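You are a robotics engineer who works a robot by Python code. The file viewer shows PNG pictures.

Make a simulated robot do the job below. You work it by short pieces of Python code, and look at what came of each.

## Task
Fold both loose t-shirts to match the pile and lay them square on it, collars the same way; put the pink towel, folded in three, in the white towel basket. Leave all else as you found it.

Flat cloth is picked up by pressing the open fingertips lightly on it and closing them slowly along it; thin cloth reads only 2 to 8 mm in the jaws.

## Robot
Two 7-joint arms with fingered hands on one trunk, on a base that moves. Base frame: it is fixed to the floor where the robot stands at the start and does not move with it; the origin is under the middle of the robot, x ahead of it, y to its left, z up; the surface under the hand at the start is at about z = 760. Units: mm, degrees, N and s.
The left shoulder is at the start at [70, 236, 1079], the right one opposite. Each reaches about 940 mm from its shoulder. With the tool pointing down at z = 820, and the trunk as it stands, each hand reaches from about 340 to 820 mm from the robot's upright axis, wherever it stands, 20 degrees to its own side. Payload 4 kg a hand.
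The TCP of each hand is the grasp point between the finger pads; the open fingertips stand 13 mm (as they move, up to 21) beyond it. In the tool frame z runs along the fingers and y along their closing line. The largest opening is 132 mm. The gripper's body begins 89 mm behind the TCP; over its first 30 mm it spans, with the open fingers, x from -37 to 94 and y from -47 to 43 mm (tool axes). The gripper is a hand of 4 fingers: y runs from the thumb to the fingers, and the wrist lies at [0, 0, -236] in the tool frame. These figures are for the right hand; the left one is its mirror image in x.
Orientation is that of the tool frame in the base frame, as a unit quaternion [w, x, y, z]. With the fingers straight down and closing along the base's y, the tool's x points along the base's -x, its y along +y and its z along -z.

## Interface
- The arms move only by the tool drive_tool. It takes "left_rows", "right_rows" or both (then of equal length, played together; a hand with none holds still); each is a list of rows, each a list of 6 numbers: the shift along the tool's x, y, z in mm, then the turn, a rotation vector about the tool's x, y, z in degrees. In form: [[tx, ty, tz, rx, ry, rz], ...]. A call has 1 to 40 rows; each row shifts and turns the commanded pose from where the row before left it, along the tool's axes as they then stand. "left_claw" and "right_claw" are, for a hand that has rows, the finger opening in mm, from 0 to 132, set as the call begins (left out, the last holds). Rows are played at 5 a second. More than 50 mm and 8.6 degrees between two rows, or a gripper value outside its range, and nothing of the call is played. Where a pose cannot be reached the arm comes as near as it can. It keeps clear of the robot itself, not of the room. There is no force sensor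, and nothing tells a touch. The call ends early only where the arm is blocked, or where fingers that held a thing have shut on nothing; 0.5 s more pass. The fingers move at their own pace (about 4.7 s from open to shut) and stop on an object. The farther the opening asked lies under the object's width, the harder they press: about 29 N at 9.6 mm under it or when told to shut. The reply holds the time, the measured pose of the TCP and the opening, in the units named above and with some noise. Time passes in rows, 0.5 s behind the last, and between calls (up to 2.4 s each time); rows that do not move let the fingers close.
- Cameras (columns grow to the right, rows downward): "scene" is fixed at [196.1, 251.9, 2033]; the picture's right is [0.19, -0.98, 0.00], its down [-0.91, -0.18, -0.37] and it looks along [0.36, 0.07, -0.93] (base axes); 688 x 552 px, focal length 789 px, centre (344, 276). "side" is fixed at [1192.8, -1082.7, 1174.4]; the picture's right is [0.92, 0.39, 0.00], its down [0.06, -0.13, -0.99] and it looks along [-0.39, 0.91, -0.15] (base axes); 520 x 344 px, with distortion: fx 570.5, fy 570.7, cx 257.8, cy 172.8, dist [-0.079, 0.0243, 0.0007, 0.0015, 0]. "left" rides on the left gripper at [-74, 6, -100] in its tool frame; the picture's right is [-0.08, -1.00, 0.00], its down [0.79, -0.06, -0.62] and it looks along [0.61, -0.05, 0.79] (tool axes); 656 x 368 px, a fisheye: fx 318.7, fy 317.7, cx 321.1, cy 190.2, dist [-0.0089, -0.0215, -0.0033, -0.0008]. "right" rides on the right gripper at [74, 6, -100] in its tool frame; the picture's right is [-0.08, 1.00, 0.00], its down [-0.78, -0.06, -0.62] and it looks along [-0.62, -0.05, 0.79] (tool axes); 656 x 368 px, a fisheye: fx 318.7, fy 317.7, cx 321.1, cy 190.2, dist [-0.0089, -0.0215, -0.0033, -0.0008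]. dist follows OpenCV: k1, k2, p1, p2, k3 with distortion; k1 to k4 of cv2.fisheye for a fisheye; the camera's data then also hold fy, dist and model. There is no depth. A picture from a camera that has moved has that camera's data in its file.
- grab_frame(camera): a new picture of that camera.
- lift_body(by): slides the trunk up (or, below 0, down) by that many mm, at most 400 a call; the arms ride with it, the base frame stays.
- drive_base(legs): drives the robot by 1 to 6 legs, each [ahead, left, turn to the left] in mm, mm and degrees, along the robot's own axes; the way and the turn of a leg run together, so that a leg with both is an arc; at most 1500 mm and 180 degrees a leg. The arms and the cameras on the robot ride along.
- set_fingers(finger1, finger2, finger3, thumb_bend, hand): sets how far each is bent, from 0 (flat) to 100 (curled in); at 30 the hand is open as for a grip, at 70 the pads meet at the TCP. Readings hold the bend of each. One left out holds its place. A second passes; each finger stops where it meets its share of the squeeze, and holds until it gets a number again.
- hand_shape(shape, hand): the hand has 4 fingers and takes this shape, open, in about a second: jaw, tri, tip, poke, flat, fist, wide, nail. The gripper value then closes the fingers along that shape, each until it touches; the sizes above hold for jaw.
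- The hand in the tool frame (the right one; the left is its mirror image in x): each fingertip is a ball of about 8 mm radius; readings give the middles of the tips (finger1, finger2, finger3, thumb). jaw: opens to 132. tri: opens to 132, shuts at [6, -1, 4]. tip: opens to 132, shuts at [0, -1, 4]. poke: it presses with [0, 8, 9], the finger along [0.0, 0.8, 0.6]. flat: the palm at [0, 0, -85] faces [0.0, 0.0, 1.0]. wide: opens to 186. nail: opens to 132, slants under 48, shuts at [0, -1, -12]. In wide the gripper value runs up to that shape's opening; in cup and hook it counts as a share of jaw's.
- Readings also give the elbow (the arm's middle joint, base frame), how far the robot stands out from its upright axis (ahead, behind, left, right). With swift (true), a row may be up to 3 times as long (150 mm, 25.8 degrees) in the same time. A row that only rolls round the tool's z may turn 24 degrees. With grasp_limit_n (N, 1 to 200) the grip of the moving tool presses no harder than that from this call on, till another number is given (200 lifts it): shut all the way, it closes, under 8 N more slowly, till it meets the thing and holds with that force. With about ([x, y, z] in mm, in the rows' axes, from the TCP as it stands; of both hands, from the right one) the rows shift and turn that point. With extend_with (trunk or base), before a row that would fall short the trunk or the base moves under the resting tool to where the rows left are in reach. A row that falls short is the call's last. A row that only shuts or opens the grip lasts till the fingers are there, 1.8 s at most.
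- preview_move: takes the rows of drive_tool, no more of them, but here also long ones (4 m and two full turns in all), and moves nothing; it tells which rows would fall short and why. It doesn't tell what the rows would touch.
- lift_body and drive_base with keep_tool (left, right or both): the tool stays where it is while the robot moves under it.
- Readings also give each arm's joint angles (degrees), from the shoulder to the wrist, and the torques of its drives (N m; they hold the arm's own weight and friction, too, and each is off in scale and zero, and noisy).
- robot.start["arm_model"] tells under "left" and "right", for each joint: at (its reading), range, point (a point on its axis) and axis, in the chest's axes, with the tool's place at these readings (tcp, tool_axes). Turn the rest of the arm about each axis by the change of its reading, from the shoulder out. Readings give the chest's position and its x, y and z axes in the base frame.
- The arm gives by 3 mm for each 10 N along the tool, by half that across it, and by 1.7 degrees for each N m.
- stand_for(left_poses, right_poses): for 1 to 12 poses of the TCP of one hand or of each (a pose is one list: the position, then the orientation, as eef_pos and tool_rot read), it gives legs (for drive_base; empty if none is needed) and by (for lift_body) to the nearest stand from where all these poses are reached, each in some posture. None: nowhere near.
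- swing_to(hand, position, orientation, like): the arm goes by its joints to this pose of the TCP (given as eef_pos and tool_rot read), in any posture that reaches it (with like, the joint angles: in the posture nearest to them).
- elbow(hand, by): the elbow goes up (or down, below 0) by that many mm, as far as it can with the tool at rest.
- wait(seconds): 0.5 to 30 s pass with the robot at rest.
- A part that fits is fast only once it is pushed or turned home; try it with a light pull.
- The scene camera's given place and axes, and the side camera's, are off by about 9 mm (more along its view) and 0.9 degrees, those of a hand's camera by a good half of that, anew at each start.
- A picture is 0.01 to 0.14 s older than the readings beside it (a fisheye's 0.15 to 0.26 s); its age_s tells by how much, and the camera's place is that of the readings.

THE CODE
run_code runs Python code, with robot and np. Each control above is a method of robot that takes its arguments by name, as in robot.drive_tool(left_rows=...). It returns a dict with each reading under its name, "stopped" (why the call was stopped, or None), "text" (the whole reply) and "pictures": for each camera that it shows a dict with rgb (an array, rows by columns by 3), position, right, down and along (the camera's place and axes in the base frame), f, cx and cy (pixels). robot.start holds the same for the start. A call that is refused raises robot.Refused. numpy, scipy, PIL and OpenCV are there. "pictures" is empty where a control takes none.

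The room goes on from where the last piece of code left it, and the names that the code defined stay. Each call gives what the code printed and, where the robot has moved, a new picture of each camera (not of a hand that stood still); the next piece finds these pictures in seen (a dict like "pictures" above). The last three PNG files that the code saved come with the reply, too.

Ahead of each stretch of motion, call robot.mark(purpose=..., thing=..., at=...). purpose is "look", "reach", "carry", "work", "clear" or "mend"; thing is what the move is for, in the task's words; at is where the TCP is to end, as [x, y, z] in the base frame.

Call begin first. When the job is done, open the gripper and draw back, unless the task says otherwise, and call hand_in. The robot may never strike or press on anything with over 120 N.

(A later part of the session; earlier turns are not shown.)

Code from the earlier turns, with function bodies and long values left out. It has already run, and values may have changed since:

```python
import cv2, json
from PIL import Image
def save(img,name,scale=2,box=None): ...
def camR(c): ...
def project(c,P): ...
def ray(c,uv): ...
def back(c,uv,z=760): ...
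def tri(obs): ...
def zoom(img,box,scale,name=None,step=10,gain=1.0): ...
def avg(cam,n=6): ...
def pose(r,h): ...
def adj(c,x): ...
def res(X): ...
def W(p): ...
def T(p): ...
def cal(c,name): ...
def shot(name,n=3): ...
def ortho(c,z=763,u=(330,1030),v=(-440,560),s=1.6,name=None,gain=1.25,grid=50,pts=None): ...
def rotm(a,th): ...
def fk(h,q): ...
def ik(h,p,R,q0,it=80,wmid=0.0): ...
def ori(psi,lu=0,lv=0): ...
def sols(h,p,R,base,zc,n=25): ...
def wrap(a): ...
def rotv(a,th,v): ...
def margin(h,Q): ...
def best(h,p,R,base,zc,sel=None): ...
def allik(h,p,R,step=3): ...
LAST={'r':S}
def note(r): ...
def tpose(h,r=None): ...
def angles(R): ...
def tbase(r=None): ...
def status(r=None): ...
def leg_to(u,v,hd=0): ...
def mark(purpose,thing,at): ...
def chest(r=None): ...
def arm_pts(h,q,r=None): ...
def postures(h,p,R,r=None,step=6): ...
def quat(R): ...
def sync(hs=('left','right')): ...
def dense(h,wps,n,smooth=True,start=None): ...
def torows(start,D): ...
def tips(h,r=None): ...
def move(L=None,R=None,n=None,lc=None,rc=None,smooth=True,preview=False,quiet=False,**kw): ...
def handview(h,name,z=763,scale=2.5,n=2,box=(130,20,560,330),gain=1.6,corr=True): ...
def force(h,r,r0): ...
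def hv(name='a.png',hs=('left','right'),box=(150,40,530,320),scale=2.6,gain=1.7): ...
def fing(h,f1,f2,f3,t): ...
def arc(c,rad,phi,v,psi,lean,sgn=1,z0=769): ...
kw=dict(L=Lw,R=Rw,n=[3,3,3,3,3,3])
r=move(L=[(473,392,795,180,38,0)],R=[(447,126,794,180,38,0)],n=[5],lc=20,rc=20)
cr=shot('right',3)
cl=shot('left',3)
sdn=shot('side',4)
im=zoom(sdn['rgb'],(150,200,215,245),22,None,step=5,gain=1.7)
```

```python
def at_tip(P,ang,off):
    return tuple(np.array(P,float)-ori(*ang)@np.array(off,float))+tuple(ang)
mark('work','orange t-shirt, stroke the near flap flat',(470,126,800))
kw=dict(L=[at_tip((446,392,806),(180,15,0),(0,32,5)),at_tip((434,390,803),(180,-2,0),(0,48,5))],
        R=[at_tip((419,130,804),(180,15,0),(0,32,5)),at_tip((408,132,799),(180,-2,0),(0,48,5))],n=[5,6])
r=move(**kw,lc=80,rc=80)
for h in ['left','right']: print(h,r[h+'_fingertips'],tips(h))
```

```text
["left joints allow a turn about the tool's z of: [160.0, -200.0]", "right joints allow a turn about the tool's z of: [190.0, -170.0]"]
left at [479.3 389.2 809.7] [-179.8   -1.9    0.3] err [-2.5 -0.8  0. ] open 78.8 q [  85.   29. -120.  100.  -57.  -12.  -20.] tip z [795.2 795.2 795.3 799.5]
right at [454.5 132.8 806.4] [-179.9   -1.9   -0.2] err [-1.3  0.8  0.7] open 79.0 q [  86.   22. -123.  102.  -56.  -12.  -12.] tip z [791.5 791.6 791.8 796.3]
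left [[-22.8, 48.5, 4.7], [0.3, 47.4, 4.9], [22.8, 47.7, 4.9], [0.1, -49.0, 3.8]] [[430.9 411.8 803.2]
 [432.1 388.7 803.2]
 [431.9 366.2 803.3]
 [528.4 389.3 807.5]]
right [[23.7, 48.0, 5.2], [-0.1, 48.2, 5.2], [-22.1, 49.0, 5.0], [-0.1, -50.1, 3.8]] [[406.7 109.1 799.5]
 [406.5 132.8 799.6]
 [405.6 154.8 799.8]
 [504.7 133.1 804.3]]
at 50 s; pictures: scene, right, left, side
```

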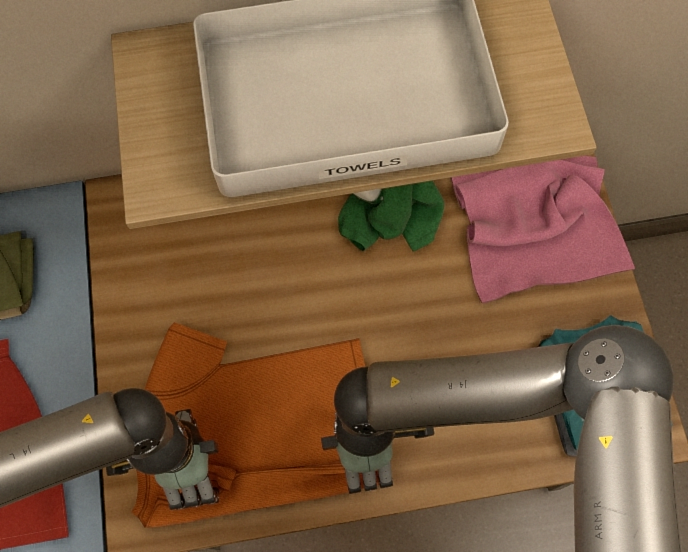

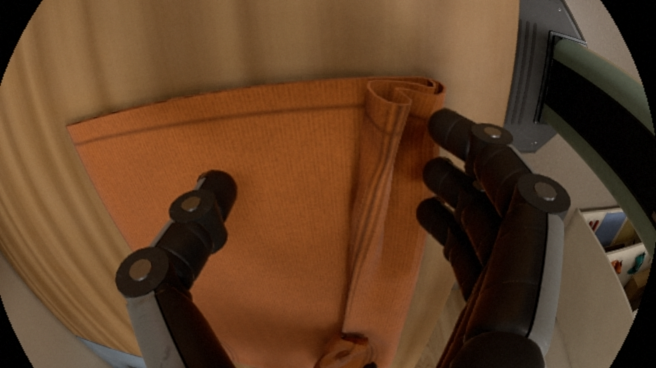

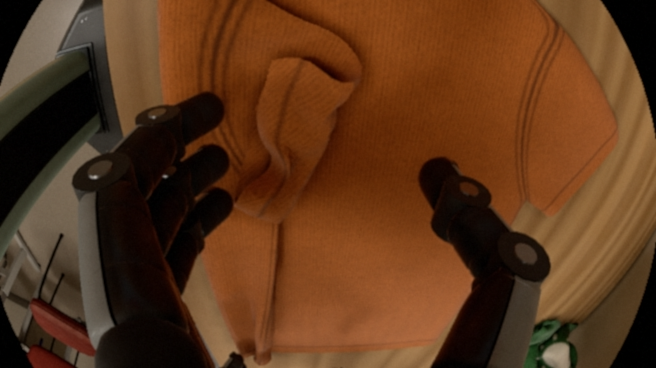

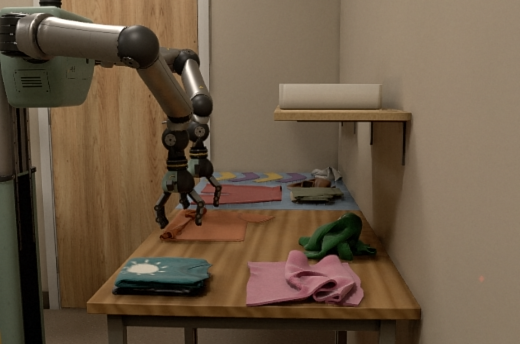

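```python
cl2=shot('left',2)
zoom(cl2['rgb'],(190,0,400,260),4.5,'a.png',gain=2.0)
for a,b in [((318,74),(274,60)),((335,78),(300,58)),((290,226),(234,207)),((402,78),(361,75)),((305,160),(258,130))]:
    P,e=tri([(cl,a),(cl2,b)]); print(T(P),np.round(e,1),T(back(cl2,b,780)))
```

```text
[458.9 428.4 784.6] [0.3 0.3] [458.5 427.4 780. ]
[469.3 430.5 788.5] [0.4 0.4] [469.1 428.6 780. ]
[435.9 332.4 772.3] [5.7 5.7] [435.8 345.9 780. ]
[493.  431.5 789.1] [5.6 5.6] [495.1 422.9 780. ]
[453.2 390.8 782.5] [4.3 4.3] [451.4 393.9 780. ]
at 50 s; pictures: a.png
```

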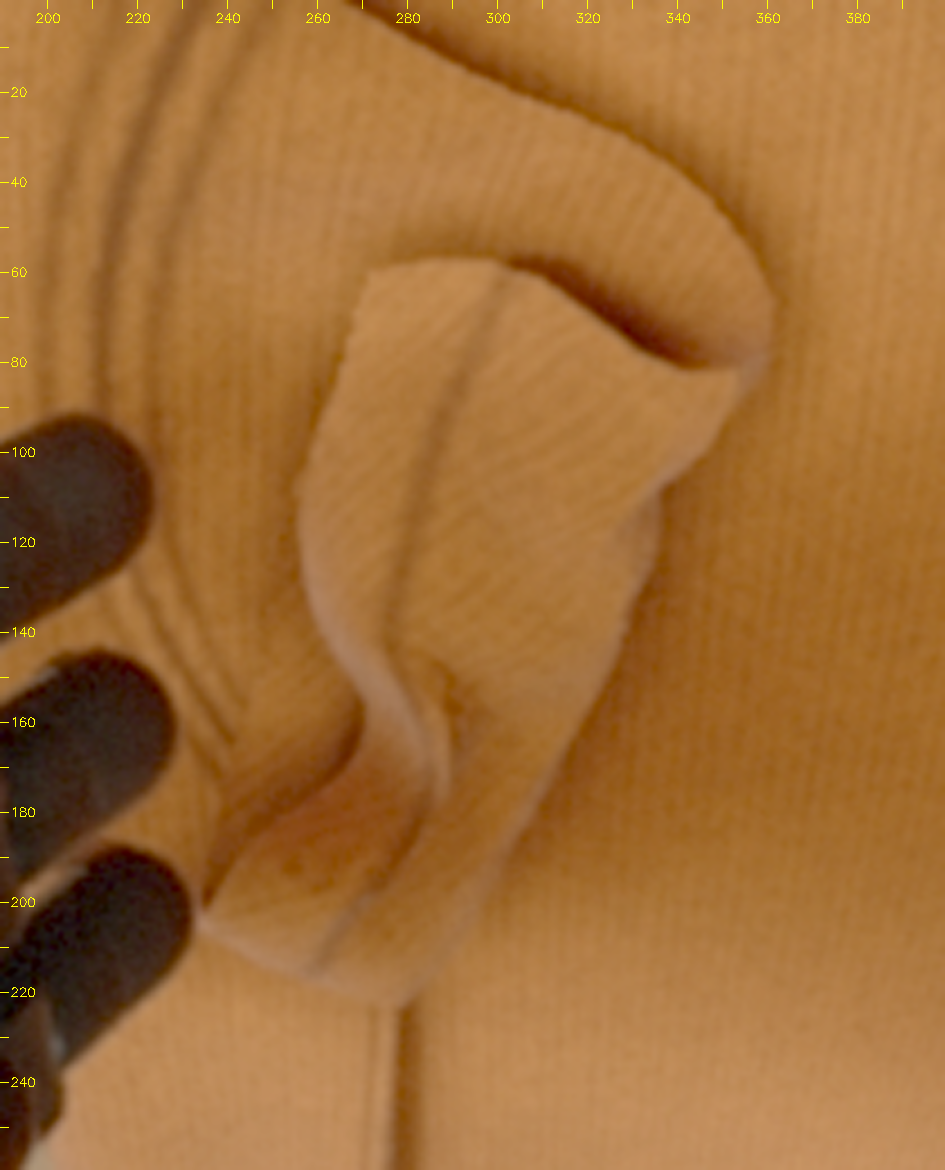

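```python
A=(180,-2,0); off=(0,48,5)
Lp=[(437,388,780),(456,388,779),(476,388,787),(497,388,789),(518,388,779),(532,388,775),(545,388,800)]
Rp=[(409,132,788),(420,132,788),(432,132,789),(446,132,784),(458,132,776),(468,132,773.5),(482,132,800)]
r=move(L=[at_tip(p,A,off) for p in Lp],R=[at_tip(p,A,off) for p in Rp],n=[3,2,2,2,2,2,3])
ortho(shot('scene',1),z=765,u=(350,750),v=(60,540),s=2.6,name='c.png')
```

```text
["left joints allow a turn about the tool's z of: [150.0, -230.0]", "right joints allow a turn about the tool's z of: [210.0, -160.0]"]
left at [590.7 387.6 806.3] [-179.7   -1.9    0.5] err [-2.1 -0.4 -0.4] open 78.8 q [  84.   19. -120.   73.  -56.    2.  -33.] tip z [791.8 791.8 792.  796.1]
right at [528.2 132.6 808. ] [-179.7   -2.    -0.3] err [-1.6  0.6  1.3] open 79.0 q [  87.   18. -123.   87.  -55.   -4.  -21.] tip z [793.  793.1 793.4 798. ]
at 54 s; pictures: scene, right, left, side, c.png
```

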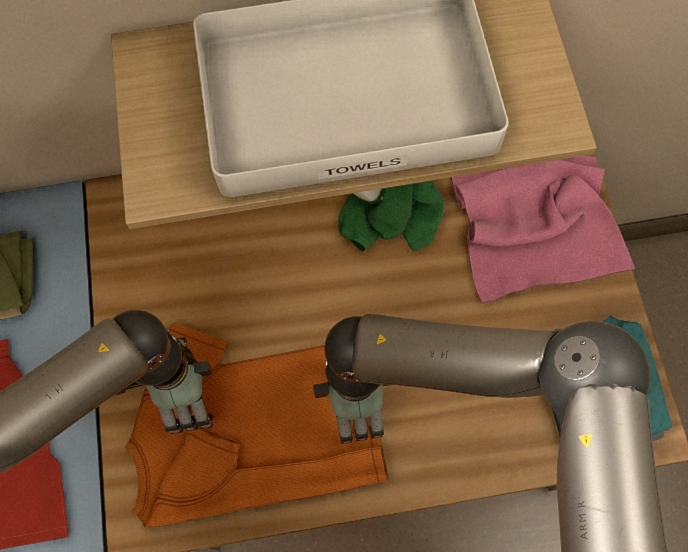

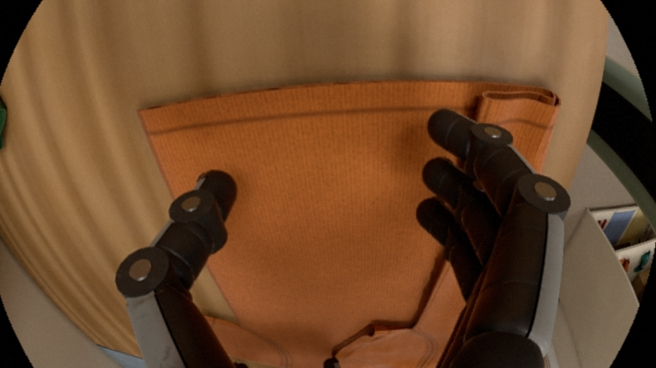

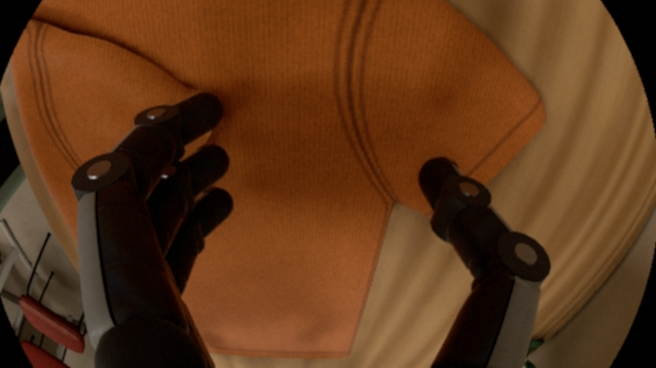

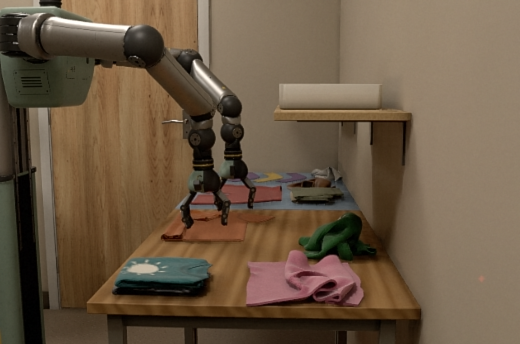

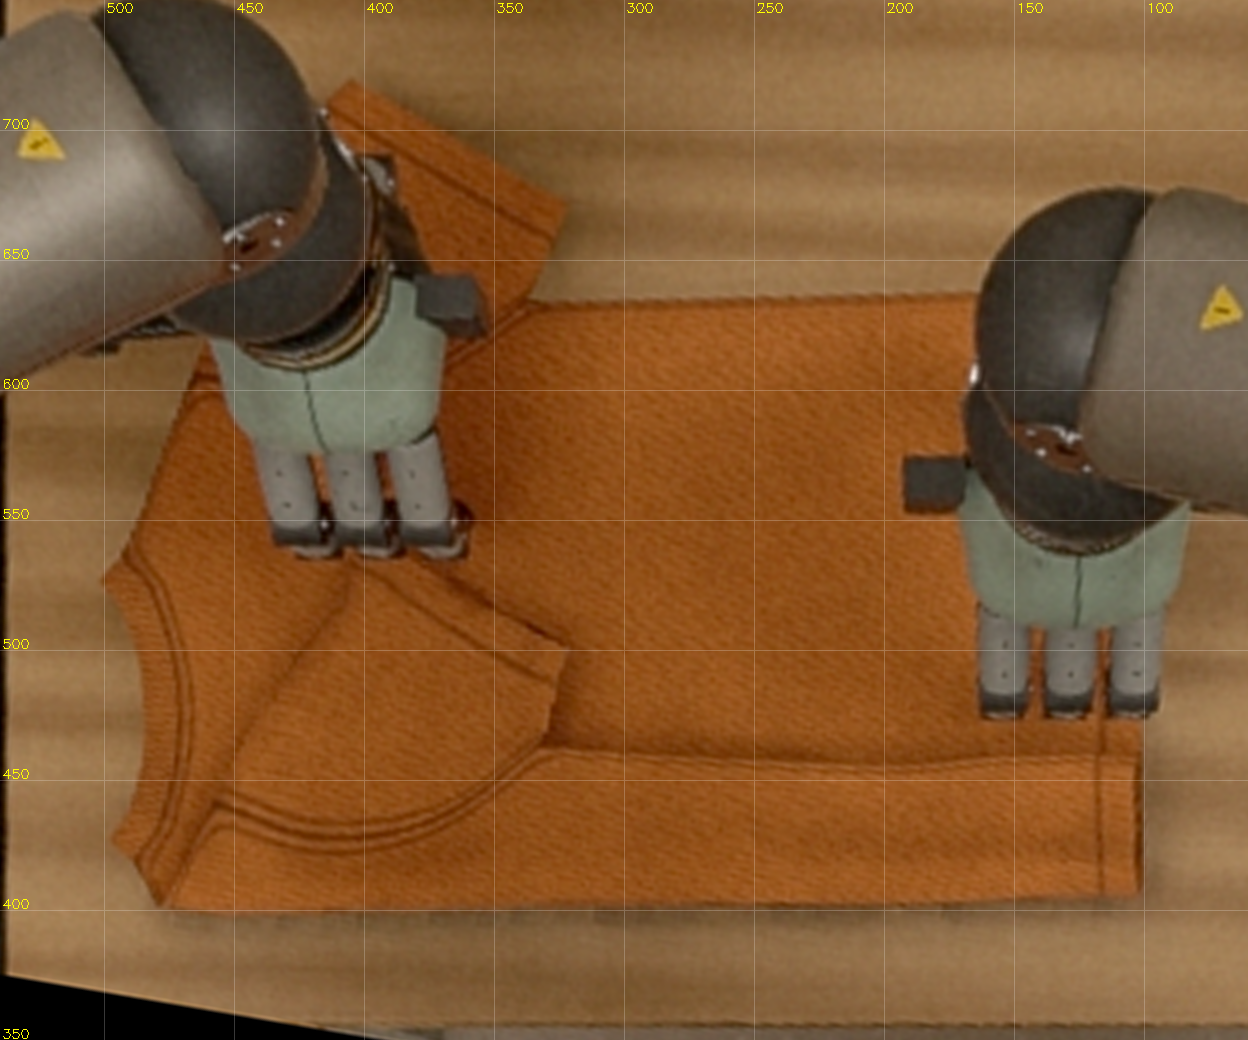

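```python
def shelf_clear(h,r=None):
    r=r or LAST['r']; p,R,pts=arm_pts(h,r[h+'_joint angles'],r); return clear_pts(p,R,pts,h)
BOX=[((729,-219,1114),(1016,385,1132)),((742,-98,1132),(980,265,1193))]
def dbox(P):
    P=np.atleast_2d(P); return np.min([np.linalg.norm(np.maximum(np.maximum(np.array(a)-P,P-np.array(b)),0),axis=1) for a,b in BOX],0)
def clear_pts(p,R,pts,h):
    seg=lambda a,b:a+(b-a)*np.linspace(0,1,12)[:,None]
    sx=1 if h=='right' else -1
    return round(float(min(dbox(seg(pts[3],pts[4])).min()-40,dbox(seg(pts[4],pts[5])).min()-40,dbox(seg(pts[5],p-100*R[:,2])).min()-48,dbox(p+R@[sx*80,6,-105]).min()-22)),1)
mark('reach','orange t-shirt, far sleeve and hem corner',(669,378,775))
kw=dict(L=[(645,381,803,177,0,0),(668,378,786,175,1.5,0)],R=[(585,131,803,180,0,0),(613,131,786,180,2.5,0)],n=[6,5])
move(**kw,preview=True)
Q,E,C=postures('left',(668,378,786),ori(175,1.5,0),step=12)
for q in Q: print(np.round(q),clear_pts(*arm_pts('left',q),'left'))
```

```text
left rows 11 max step 10.7 0.6
right rows 11 max step 10.9 0.6
every row is in reach
[  40.   -5.   -6.   46.   -5.  -88. -171.] 58.4
[  41.   -4.   -6.   45.  -19.  -87. -159.] 58.4
[  44.   -3.   -6.   41.  -32.  -85. -147.] 58.4
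[  47.   -1.   -9.   35.  -43.  -81. -135.] 58.4
[  53.    1.  -17.   26.  -54.  -72. -123.] 58.3
[  76.   -4. -136.   24.  -55.   33.  -51.] 43.7
[  80.   -3. -145.   34.  -46.   36.  -39.] 50.4
[ 81. -15. 144.  35.  43.  37.  45.] 47.3
[ 77. -14. 134.  26.  54.  33.  57.] 40.2
[ 53. -16.   9.  24.  55. -70. 129.] 58.4
[ 47. -13.  -2.  34.  46. -80. 141.] 58.4
[ 43. -11.  -6.  40.  34. -84. 153.] 58.4
[ 41.  -8.  -7.  44.  21. -87. 165.] 58.4
at 54 s; pictures: scene, side
```

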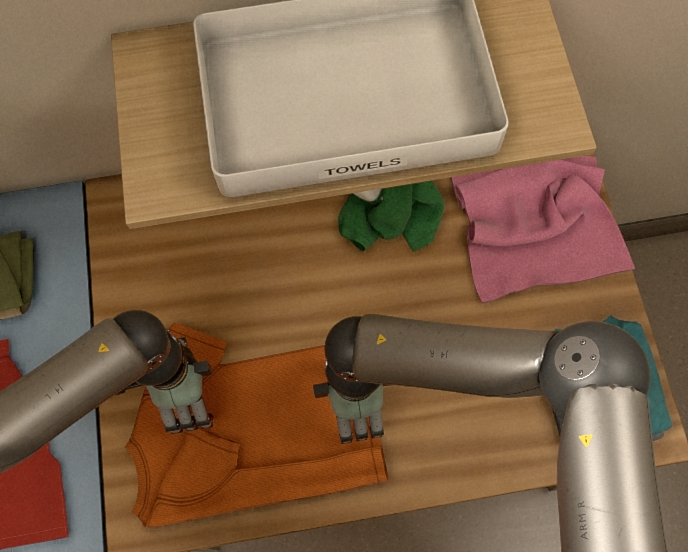

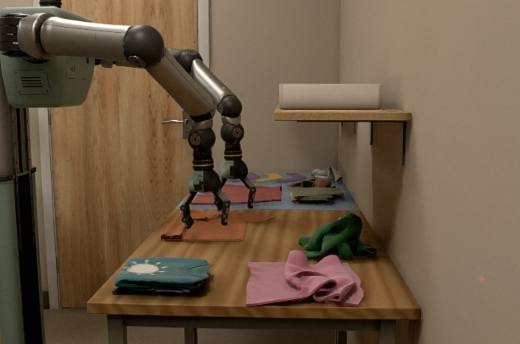

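```python
r=move(**kw,lc=34,rc=26); r0=r
print('shelf',shelf_clear('left'),shelf_clear('right'))
r=move(L=[(669,378,772.5,175,1.5,0)],R=[(614,131,770.5,180,2.5,0)],n=[3])
for h in ['left','right']: print(h,force(h,r,r0),tips(h))
hv()
```

```text
["left joints allow a turn about the tool's z of: [130.0, -230.0]", "right joints allow a turn about the tool's z of: [240.0, -150.0]"]
left at [668.  376.6 784.6] [175.4   1.6   0.2] err [-0.  -1.4 -1.4] open 34.2 q [  77.   -3. -133.   26.  -56.   30.  -51.] tip z [771.4 772.3 772.3 772.9]
right at [611.9 132.2 787.1] [-179.9    2.6    0.1] err [-1.1  1.2  1.1] open 25.8 q [  82.    5. -126.   54.  -56.   16.  -35.] tip z [774.8 774.6 774.8 773.7]
shelf 44.9 83.3
["left joints allow a turn about the tool's z of: [130.0, -220.0]", "right joints allow a turn about the tool's z of: [360.0, -150.0]"]
left at [670.3 376.8 776.2] [175.5   1.1   0.2] err [ 1.3 -1.2  3.7] open 34.4 q [  74.   -6. -139.   21.  -53.   35.  -49.] tip z [762.8 763.7 763.7 764.6]
right at [613.2 131.6 774.7] [-179.9    2.4    0.2] err [-0.8  0.6  4.2] open 26.0 q [  80.    4. -127.   50.  -55.   17.  -36.] tip z [762.8 762.4 762.1 762.6]
left [-0.8  1.2  9.2] [[647.2 401.9 770.8]
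 [645.4 378.5 771.7]
 [643.6 356.4 771.7]
 [695.9 375.4 772.6]]
right [-1.8 -1.3  8.8] [[592.2 109.  770.8]
 [592.3 131.7 770.4]
 [591.4 153.6 770.1]
 [635.3 131.5 770.6]]
at 58 s; pictures: scene, right, left, side, a.png
```

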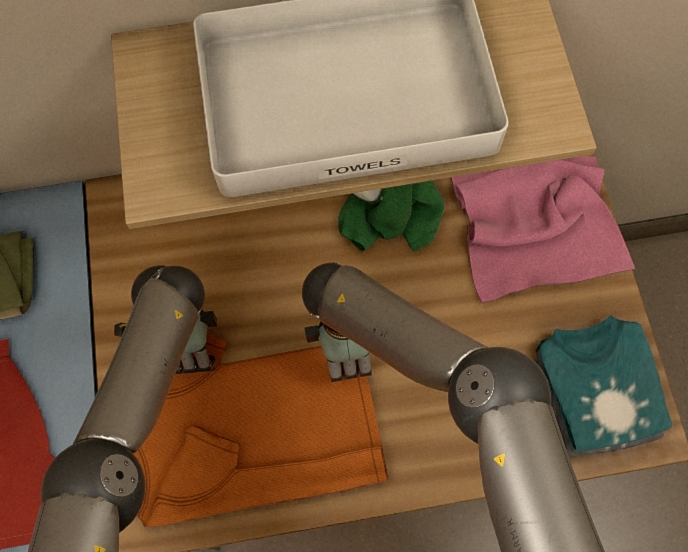

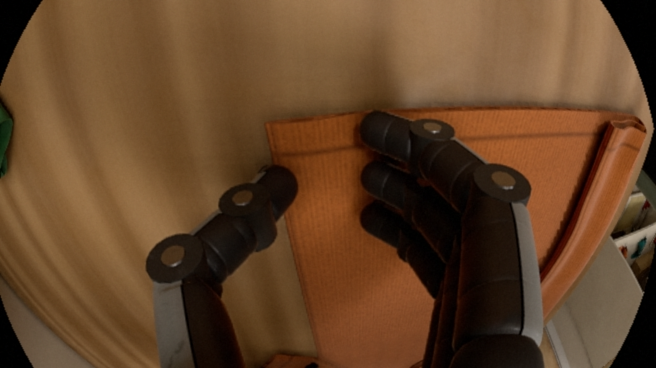

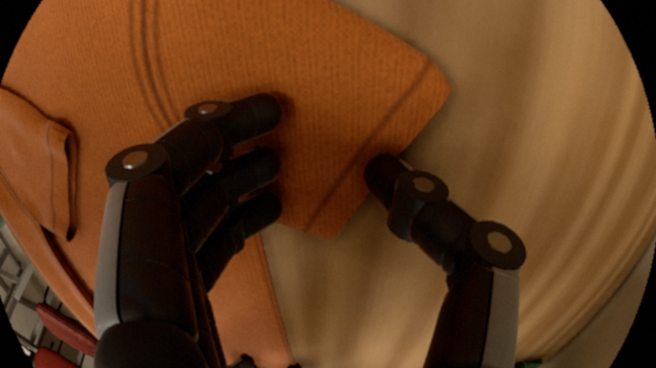

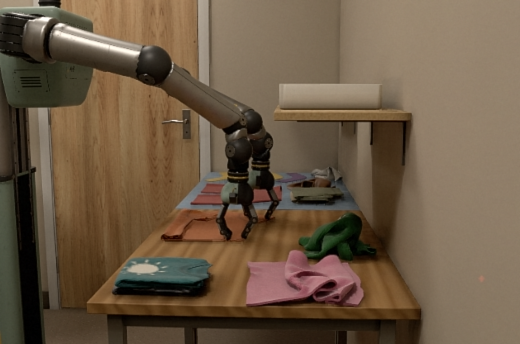

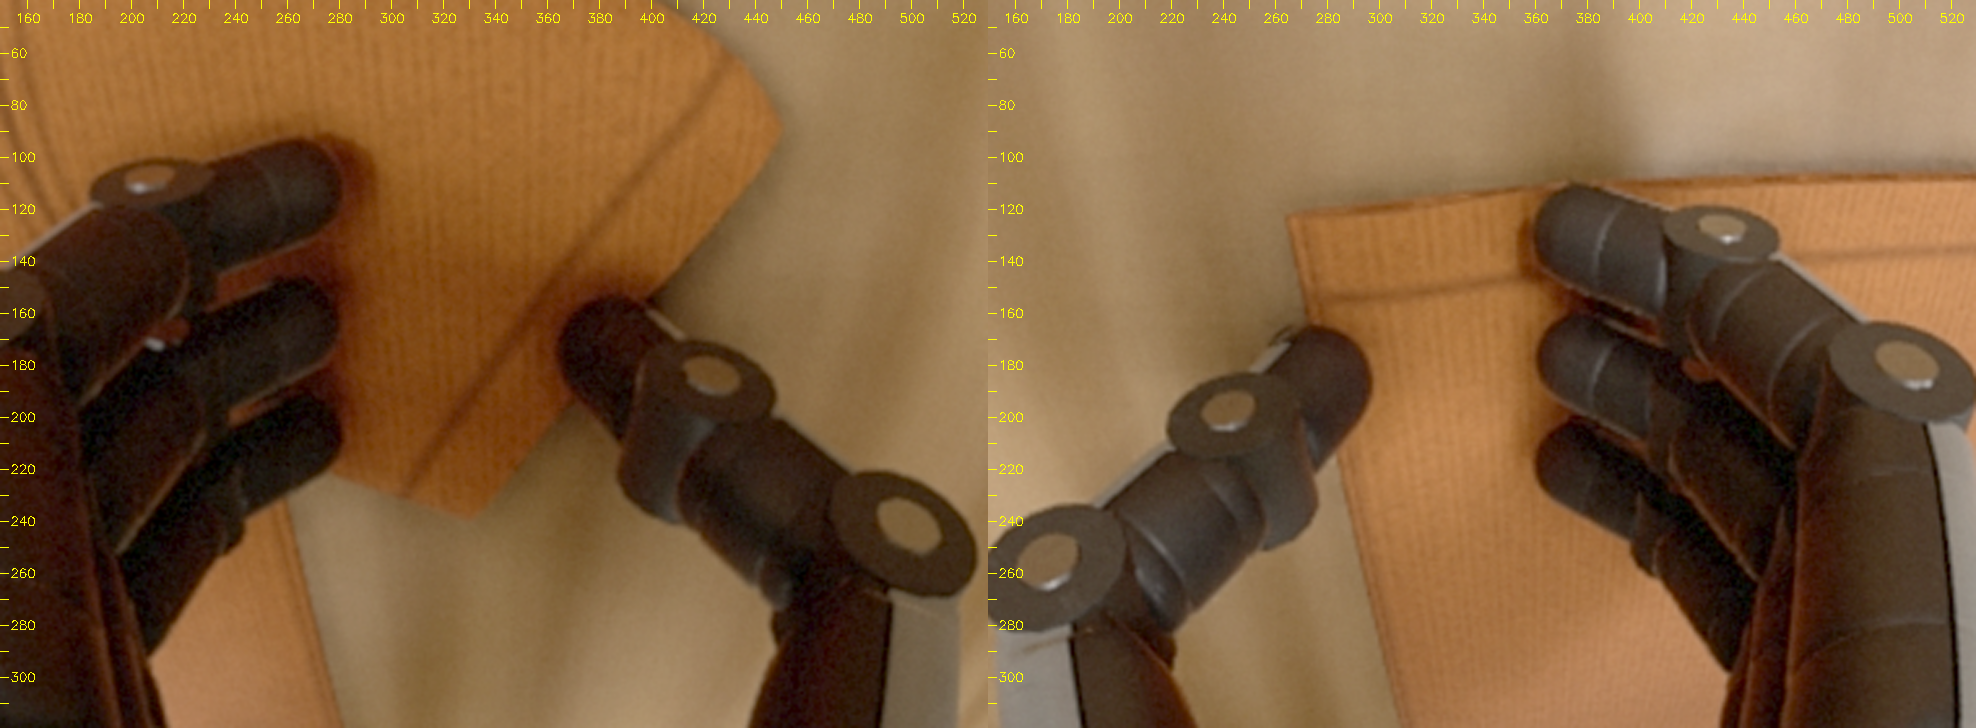

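```python
mark('work','orange t-shirt, pinch the far side',(669,378,775))
fing('left',69,70,69,70); r=fing('right',69,70,69,70)
hv()
ortho(shot('scene',1),z=765,u=(350,750),v=(60,540),s=2.2,name='c.png')
ortho(shot('scene',2),z=792,u=(360,640),v=(-400,-130),s=3.5,name='b.png',grid=20)
```

```text
left open 16.0 [69.0, 69.0, 68.0, 69.0] [[-22.6, 10.4, 5.0], [-0.6, 10.0, 5.8], [22.7, 9.2, 5.7], [0.1, -11.1, 2.7]]
right open 14.6 [69.0, 68.0, 69.0, 70.0] [[23.4, 10.2, 4.6], [0.3, 10.5, 7.0], [-23.4, 9.7, 5.3], [-0.3, -8.9, 3.5]]
at 60 s; pictures: scene, right, left, side, a.png, c.png, b.png
```

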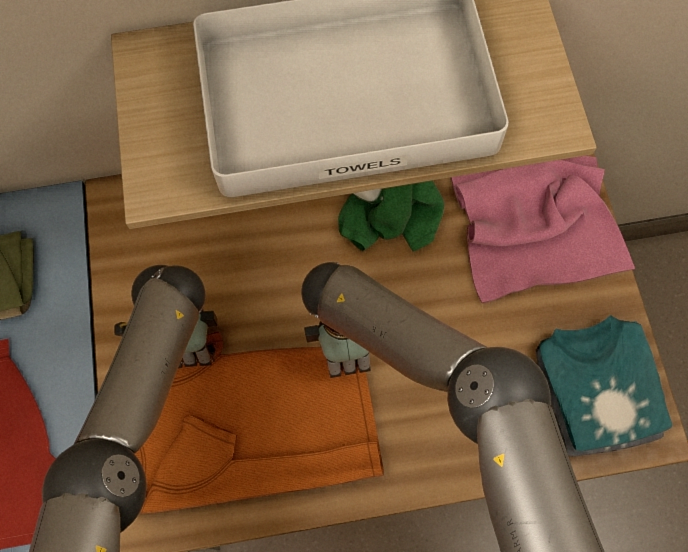

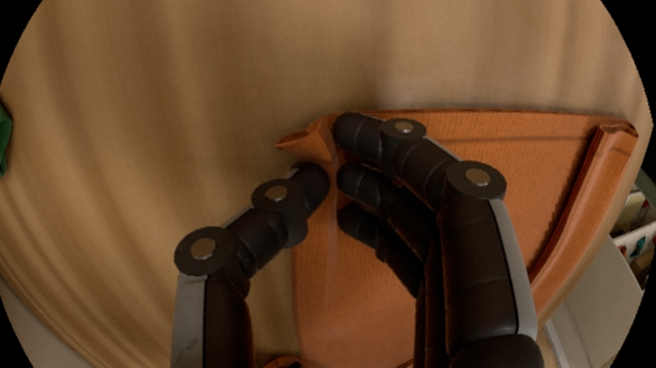

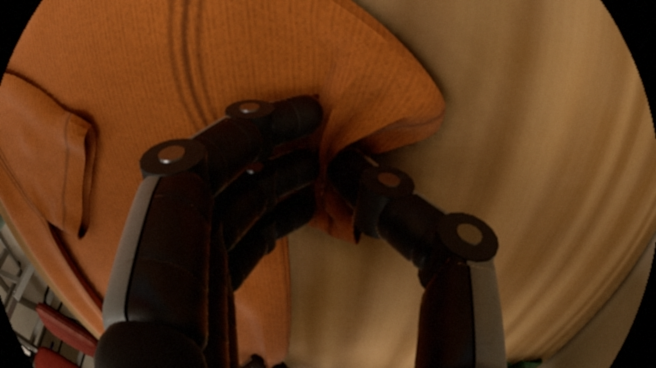

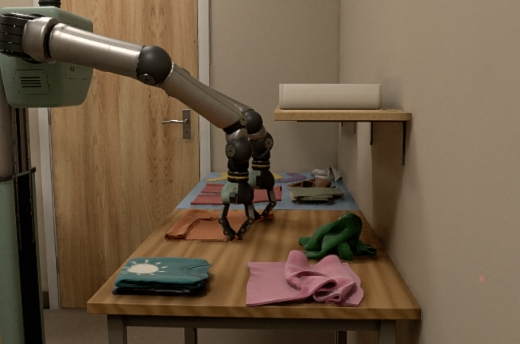

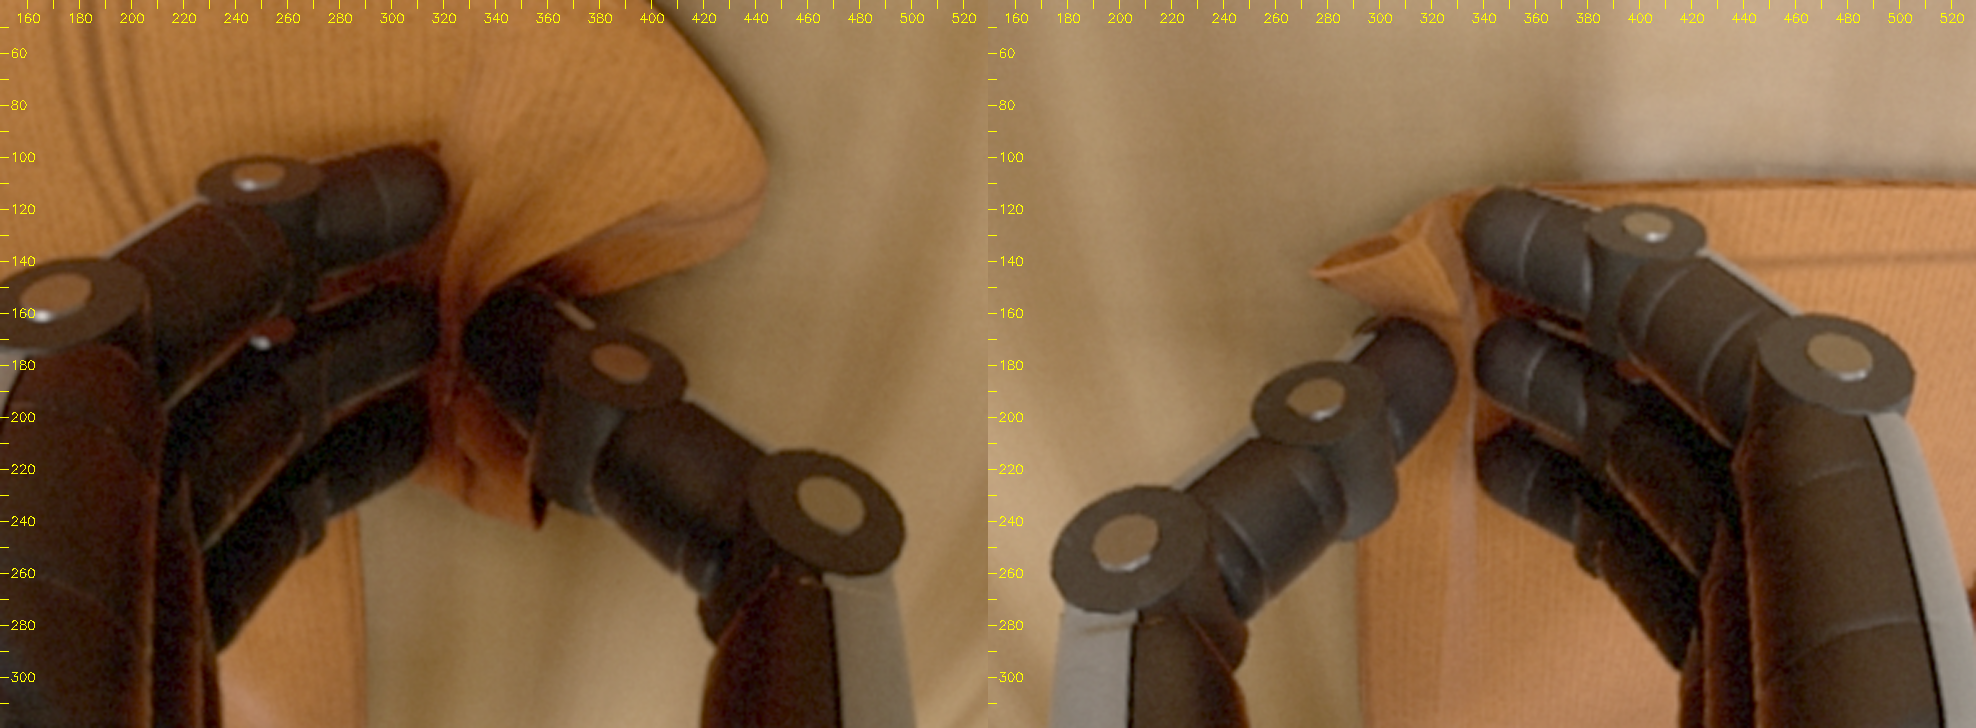

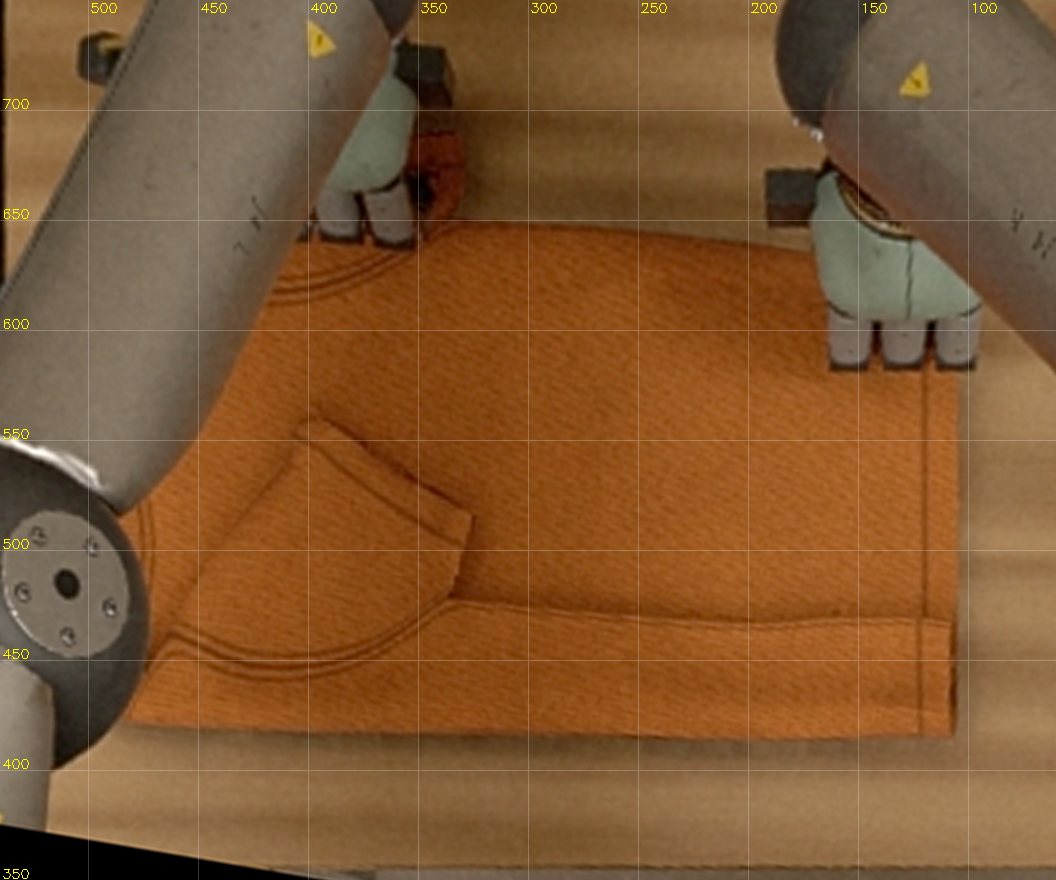

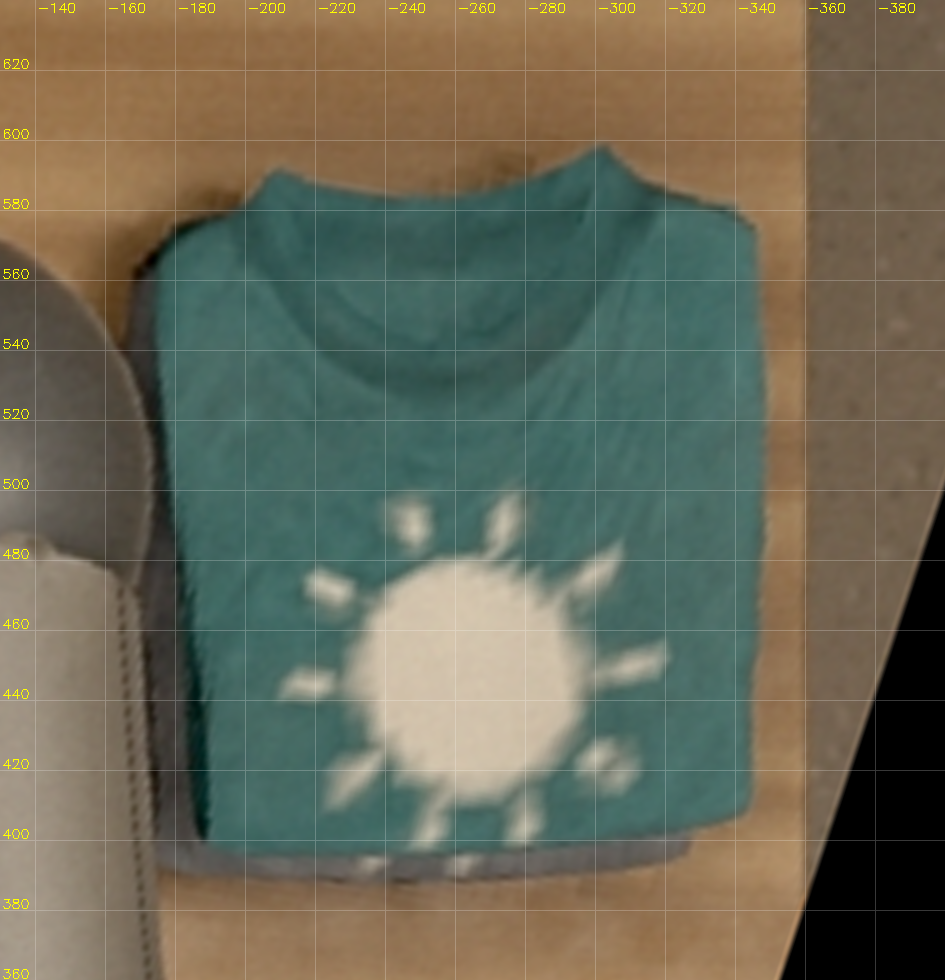

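```python
lean=[0,-4,-11,-19,-27,-33,-38]
Lw=arc(588,[82,81,80,78,77,77,78],[22,45,70,95,120,145,164],[378,378,379,380,381,382,382],180,lean,sgn=-1)
Lw=[w[:3]+(p,)+w[4:] for w,p in zip(Lw,[175,176,178,180,182,184,185])]
Rw=arc(583,[32,32,32,32,32,31,31],[32,50,70,90,108,124,137],[131]*7,180,lean,sgn=-1)
print(np.array(Lw),np.array(Rw))
mark('work','orange t-shirt, fold the far side in',Lw[-1][:3])
kw=dict(L=Lw,R=Rw,n=[3,3,3,3,3,3,3])
move(**kw,preview=True)
r=move(**kw)
for h in ['left','right']: print(h,r[h+'_fingertips'],r[h+'_bend'])
zoom(avg('side',2)['rgb'],(110,180,310,270),8,'b.png',gain=1.6)
ortho(shot('scene',1),z=765,u=(350,750),v=(60,540),s=2.2,name='c.png')
```

```text
[[664.  378.  799.7 175.    0.    0. ]
 [645.3 378.  826.3 176.   -4.    0. ]
 [615.4 379.  844.2 178.  -11.    0. ]
 [581.2 380.  846.7 180.  -19.    0. ]
 [549.5 381.  835.7 182.  -27.    0. ]
 [524.9 382.  813.2 184.  -33.    0. ]
 [513.  382.  790.5 185.  -38.    0. ]] [[610.1 131.  786.  180.    0.    0. ]
 [603.6 131.  793.5 180.   -4.    0. ]
 [593.9 131.  799.1 180.  -11.    0. ]
 [583.  131.  801.  180.  -19.    0. ]
 [573.1 131.  799.4 180.  -27.    0. ]
 [565.7 131.  794.7 180.  -33.    0. ]
 [560.3 131.  790.1 180.  -38.    0. ]]
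left rows 21 max step 12.3 2.8
right rows 21 max step 6.2 2.8
every row is in reach
["left joints allow a turn about the tool's z of: [170.0, -360.0]", "right joints allow a turn about the tool's z of: [350.0, -170.0]"]
left at [510.7 381.  789.3] [-174.6  -37.9   -0. ] err [-2.3 -1.  -1.2] open 15.6 q [  75.   32. -128.  109.  -27.  -61.  -28.] tip z [769.7 770.9 772.5 784.9]
right at [559.5 131.5 791.2] [-179.9  -38.1   -0.2] err [-0.9  0.5  1.1] open 14.2 q [  77.   24. -126.  100.  -33.  -54.  -28.] tip z [773.2 771.2 772.1 784.8]
left [[-22.6, 10.4, 5.0], [-0.3, 8.7, 6.4], [22.7, 9.2, 5.7], [-1.2, -10.2, 3.2]] [69.0, 69.0, 68.0, 70.0]
right [[23.4, 10.2, 4.6], [0.3, 10.5, 7.0], [-22.6, 10.3, 6.1], [0.5, -8.0, 4.2]] [69.0, 68.0, 69.0, 70.0]
at 65 s; pictures: scene, right, left, side, b.png, c.png
```

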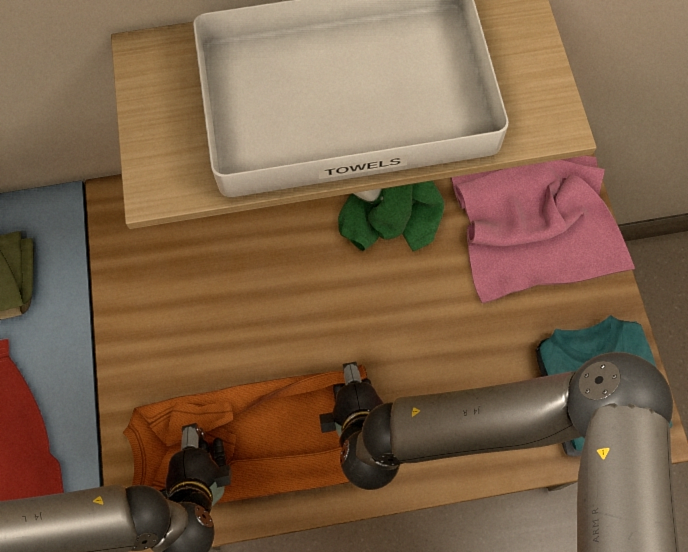

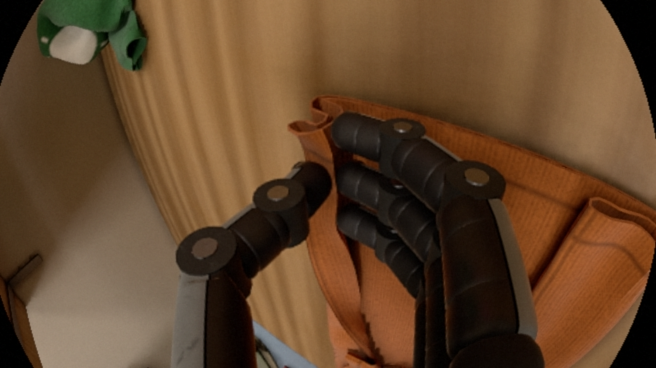

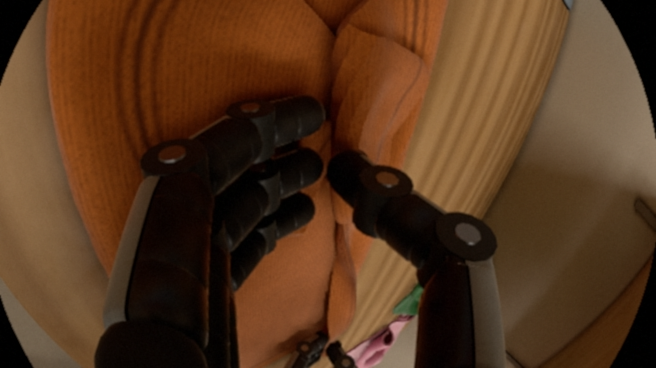

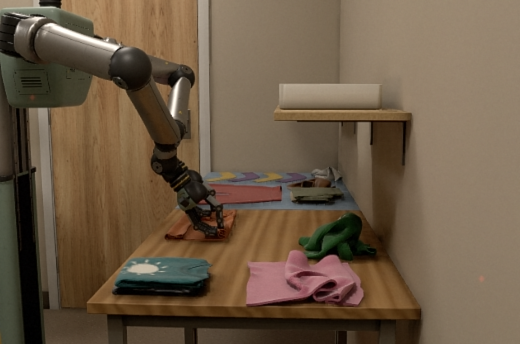

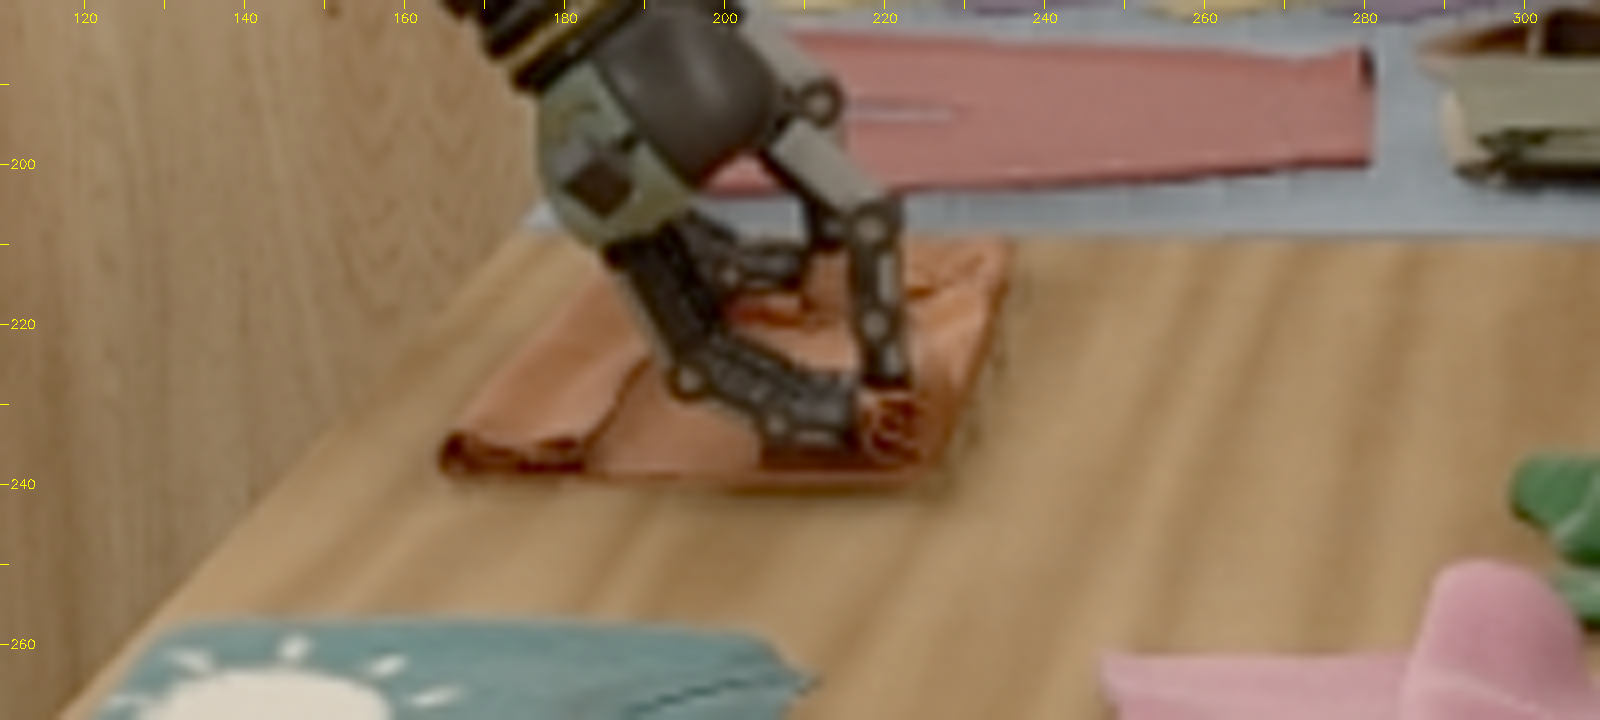

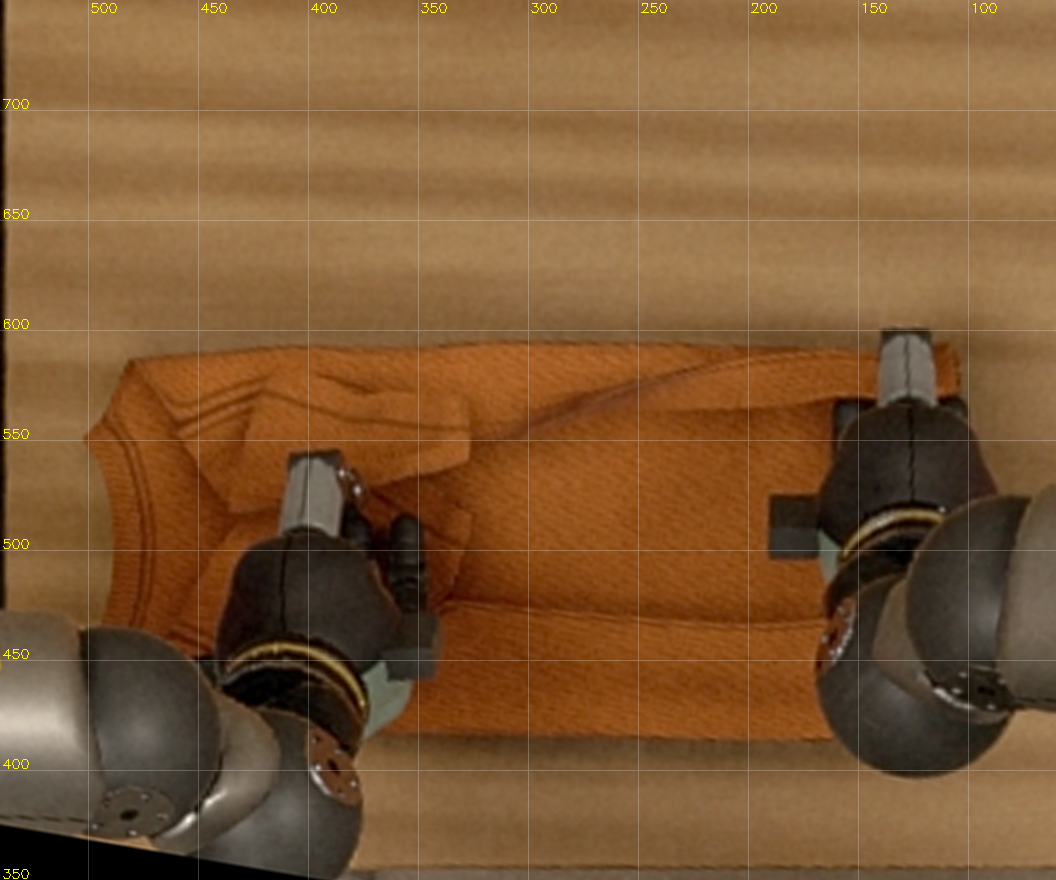

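```python
r=move(L=[(506,382,791,185,-38,0)],R=[(548,131,790,180,-38,0)],n=[3],quiet=True)
mark('clear','orange t-shirt, let go of the far flap',(545,131,800))
r=move(L=[(501,382,797,185,-36,0)],R=[(543,131,796,180,-36,0)],n=[4],lc=20,rc=20,quiet=True)
cl=shot('left',1); cr=shot('right',1)
tho=(0,-49,4)
mark('work','orange t-shirt, stroke the far flap flat',(540,131,805))
r=move(L=[(512,388,812,183,-15,0),at_tip((586,400,812),(180,6,0),tho)],R=[(545,131,812,180,-15,0),at_tip((598,128,810),(180,6,0),tho)],n=[5,6],lc=80,rc=80)
cl2=shot('left',1); cr2=shot('right',1)
Image.fromarray(np.hstack([zoom(cl['rgb'],(260,0,480,300),3.5,gain=1.9),zoom(cl2['rgb'],(260,0,480,300),3.5,gain=1.9)])).save('a.png')
sdn=shot('side',3); im=zoom(sdn['rgb'],(190,195,255,245),20,None,step=5,gain=1.7)
for u in range(530,601,10):
    for z in (760,770,780,790):
        q=(project(sdn,W((u,105,z)))-(190,195)+.5)*20; cv2.circle(im,tuple(q.astype(int)),2,(0,255,255),-1)
Image.fromarray(im).save('b.png')
ortho(shot('scene',1),z=775,u=(400,650),v=(60,540),s=2.8,name='c.png')
```

```text
["left joints allow a turn about the tool's z of: [170.0, -360.0]", "right joints allow a turn about the tool's z of: [350.0, -170.0]"]
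["left joints allow a turn about the tool's z of: [170.0, -360.0]", "right joints allow a turn about the tool's z of: [360.0, -170.0]"]
["left joints allow a turn about the tool's z of: [150.0, -210.0]", "right joints allow a turn about the tool's z of: [210.0, -160.0]"]
left at [535.1 398.9 820.9] [-179.8    6.     0.4] err [-2.6 -1.1 -0.2] open 78.8 q [  81.   25. -111.   79.  -68.    2.  -35.] tip z [812.8 812.4 811.7 804.5]
right at [547.9 129.1 820.3] [-179.8    5.8   -0.3] err [-1.8  1.1  1.2] open 79.4 q [  81.   17. -110.   73.  -68.    3.  -33.] tip z [811.5 810.4 810.2 803.3]
at 70 s; pictures: scene, right, left, side, a.png, b.png, c.png
```

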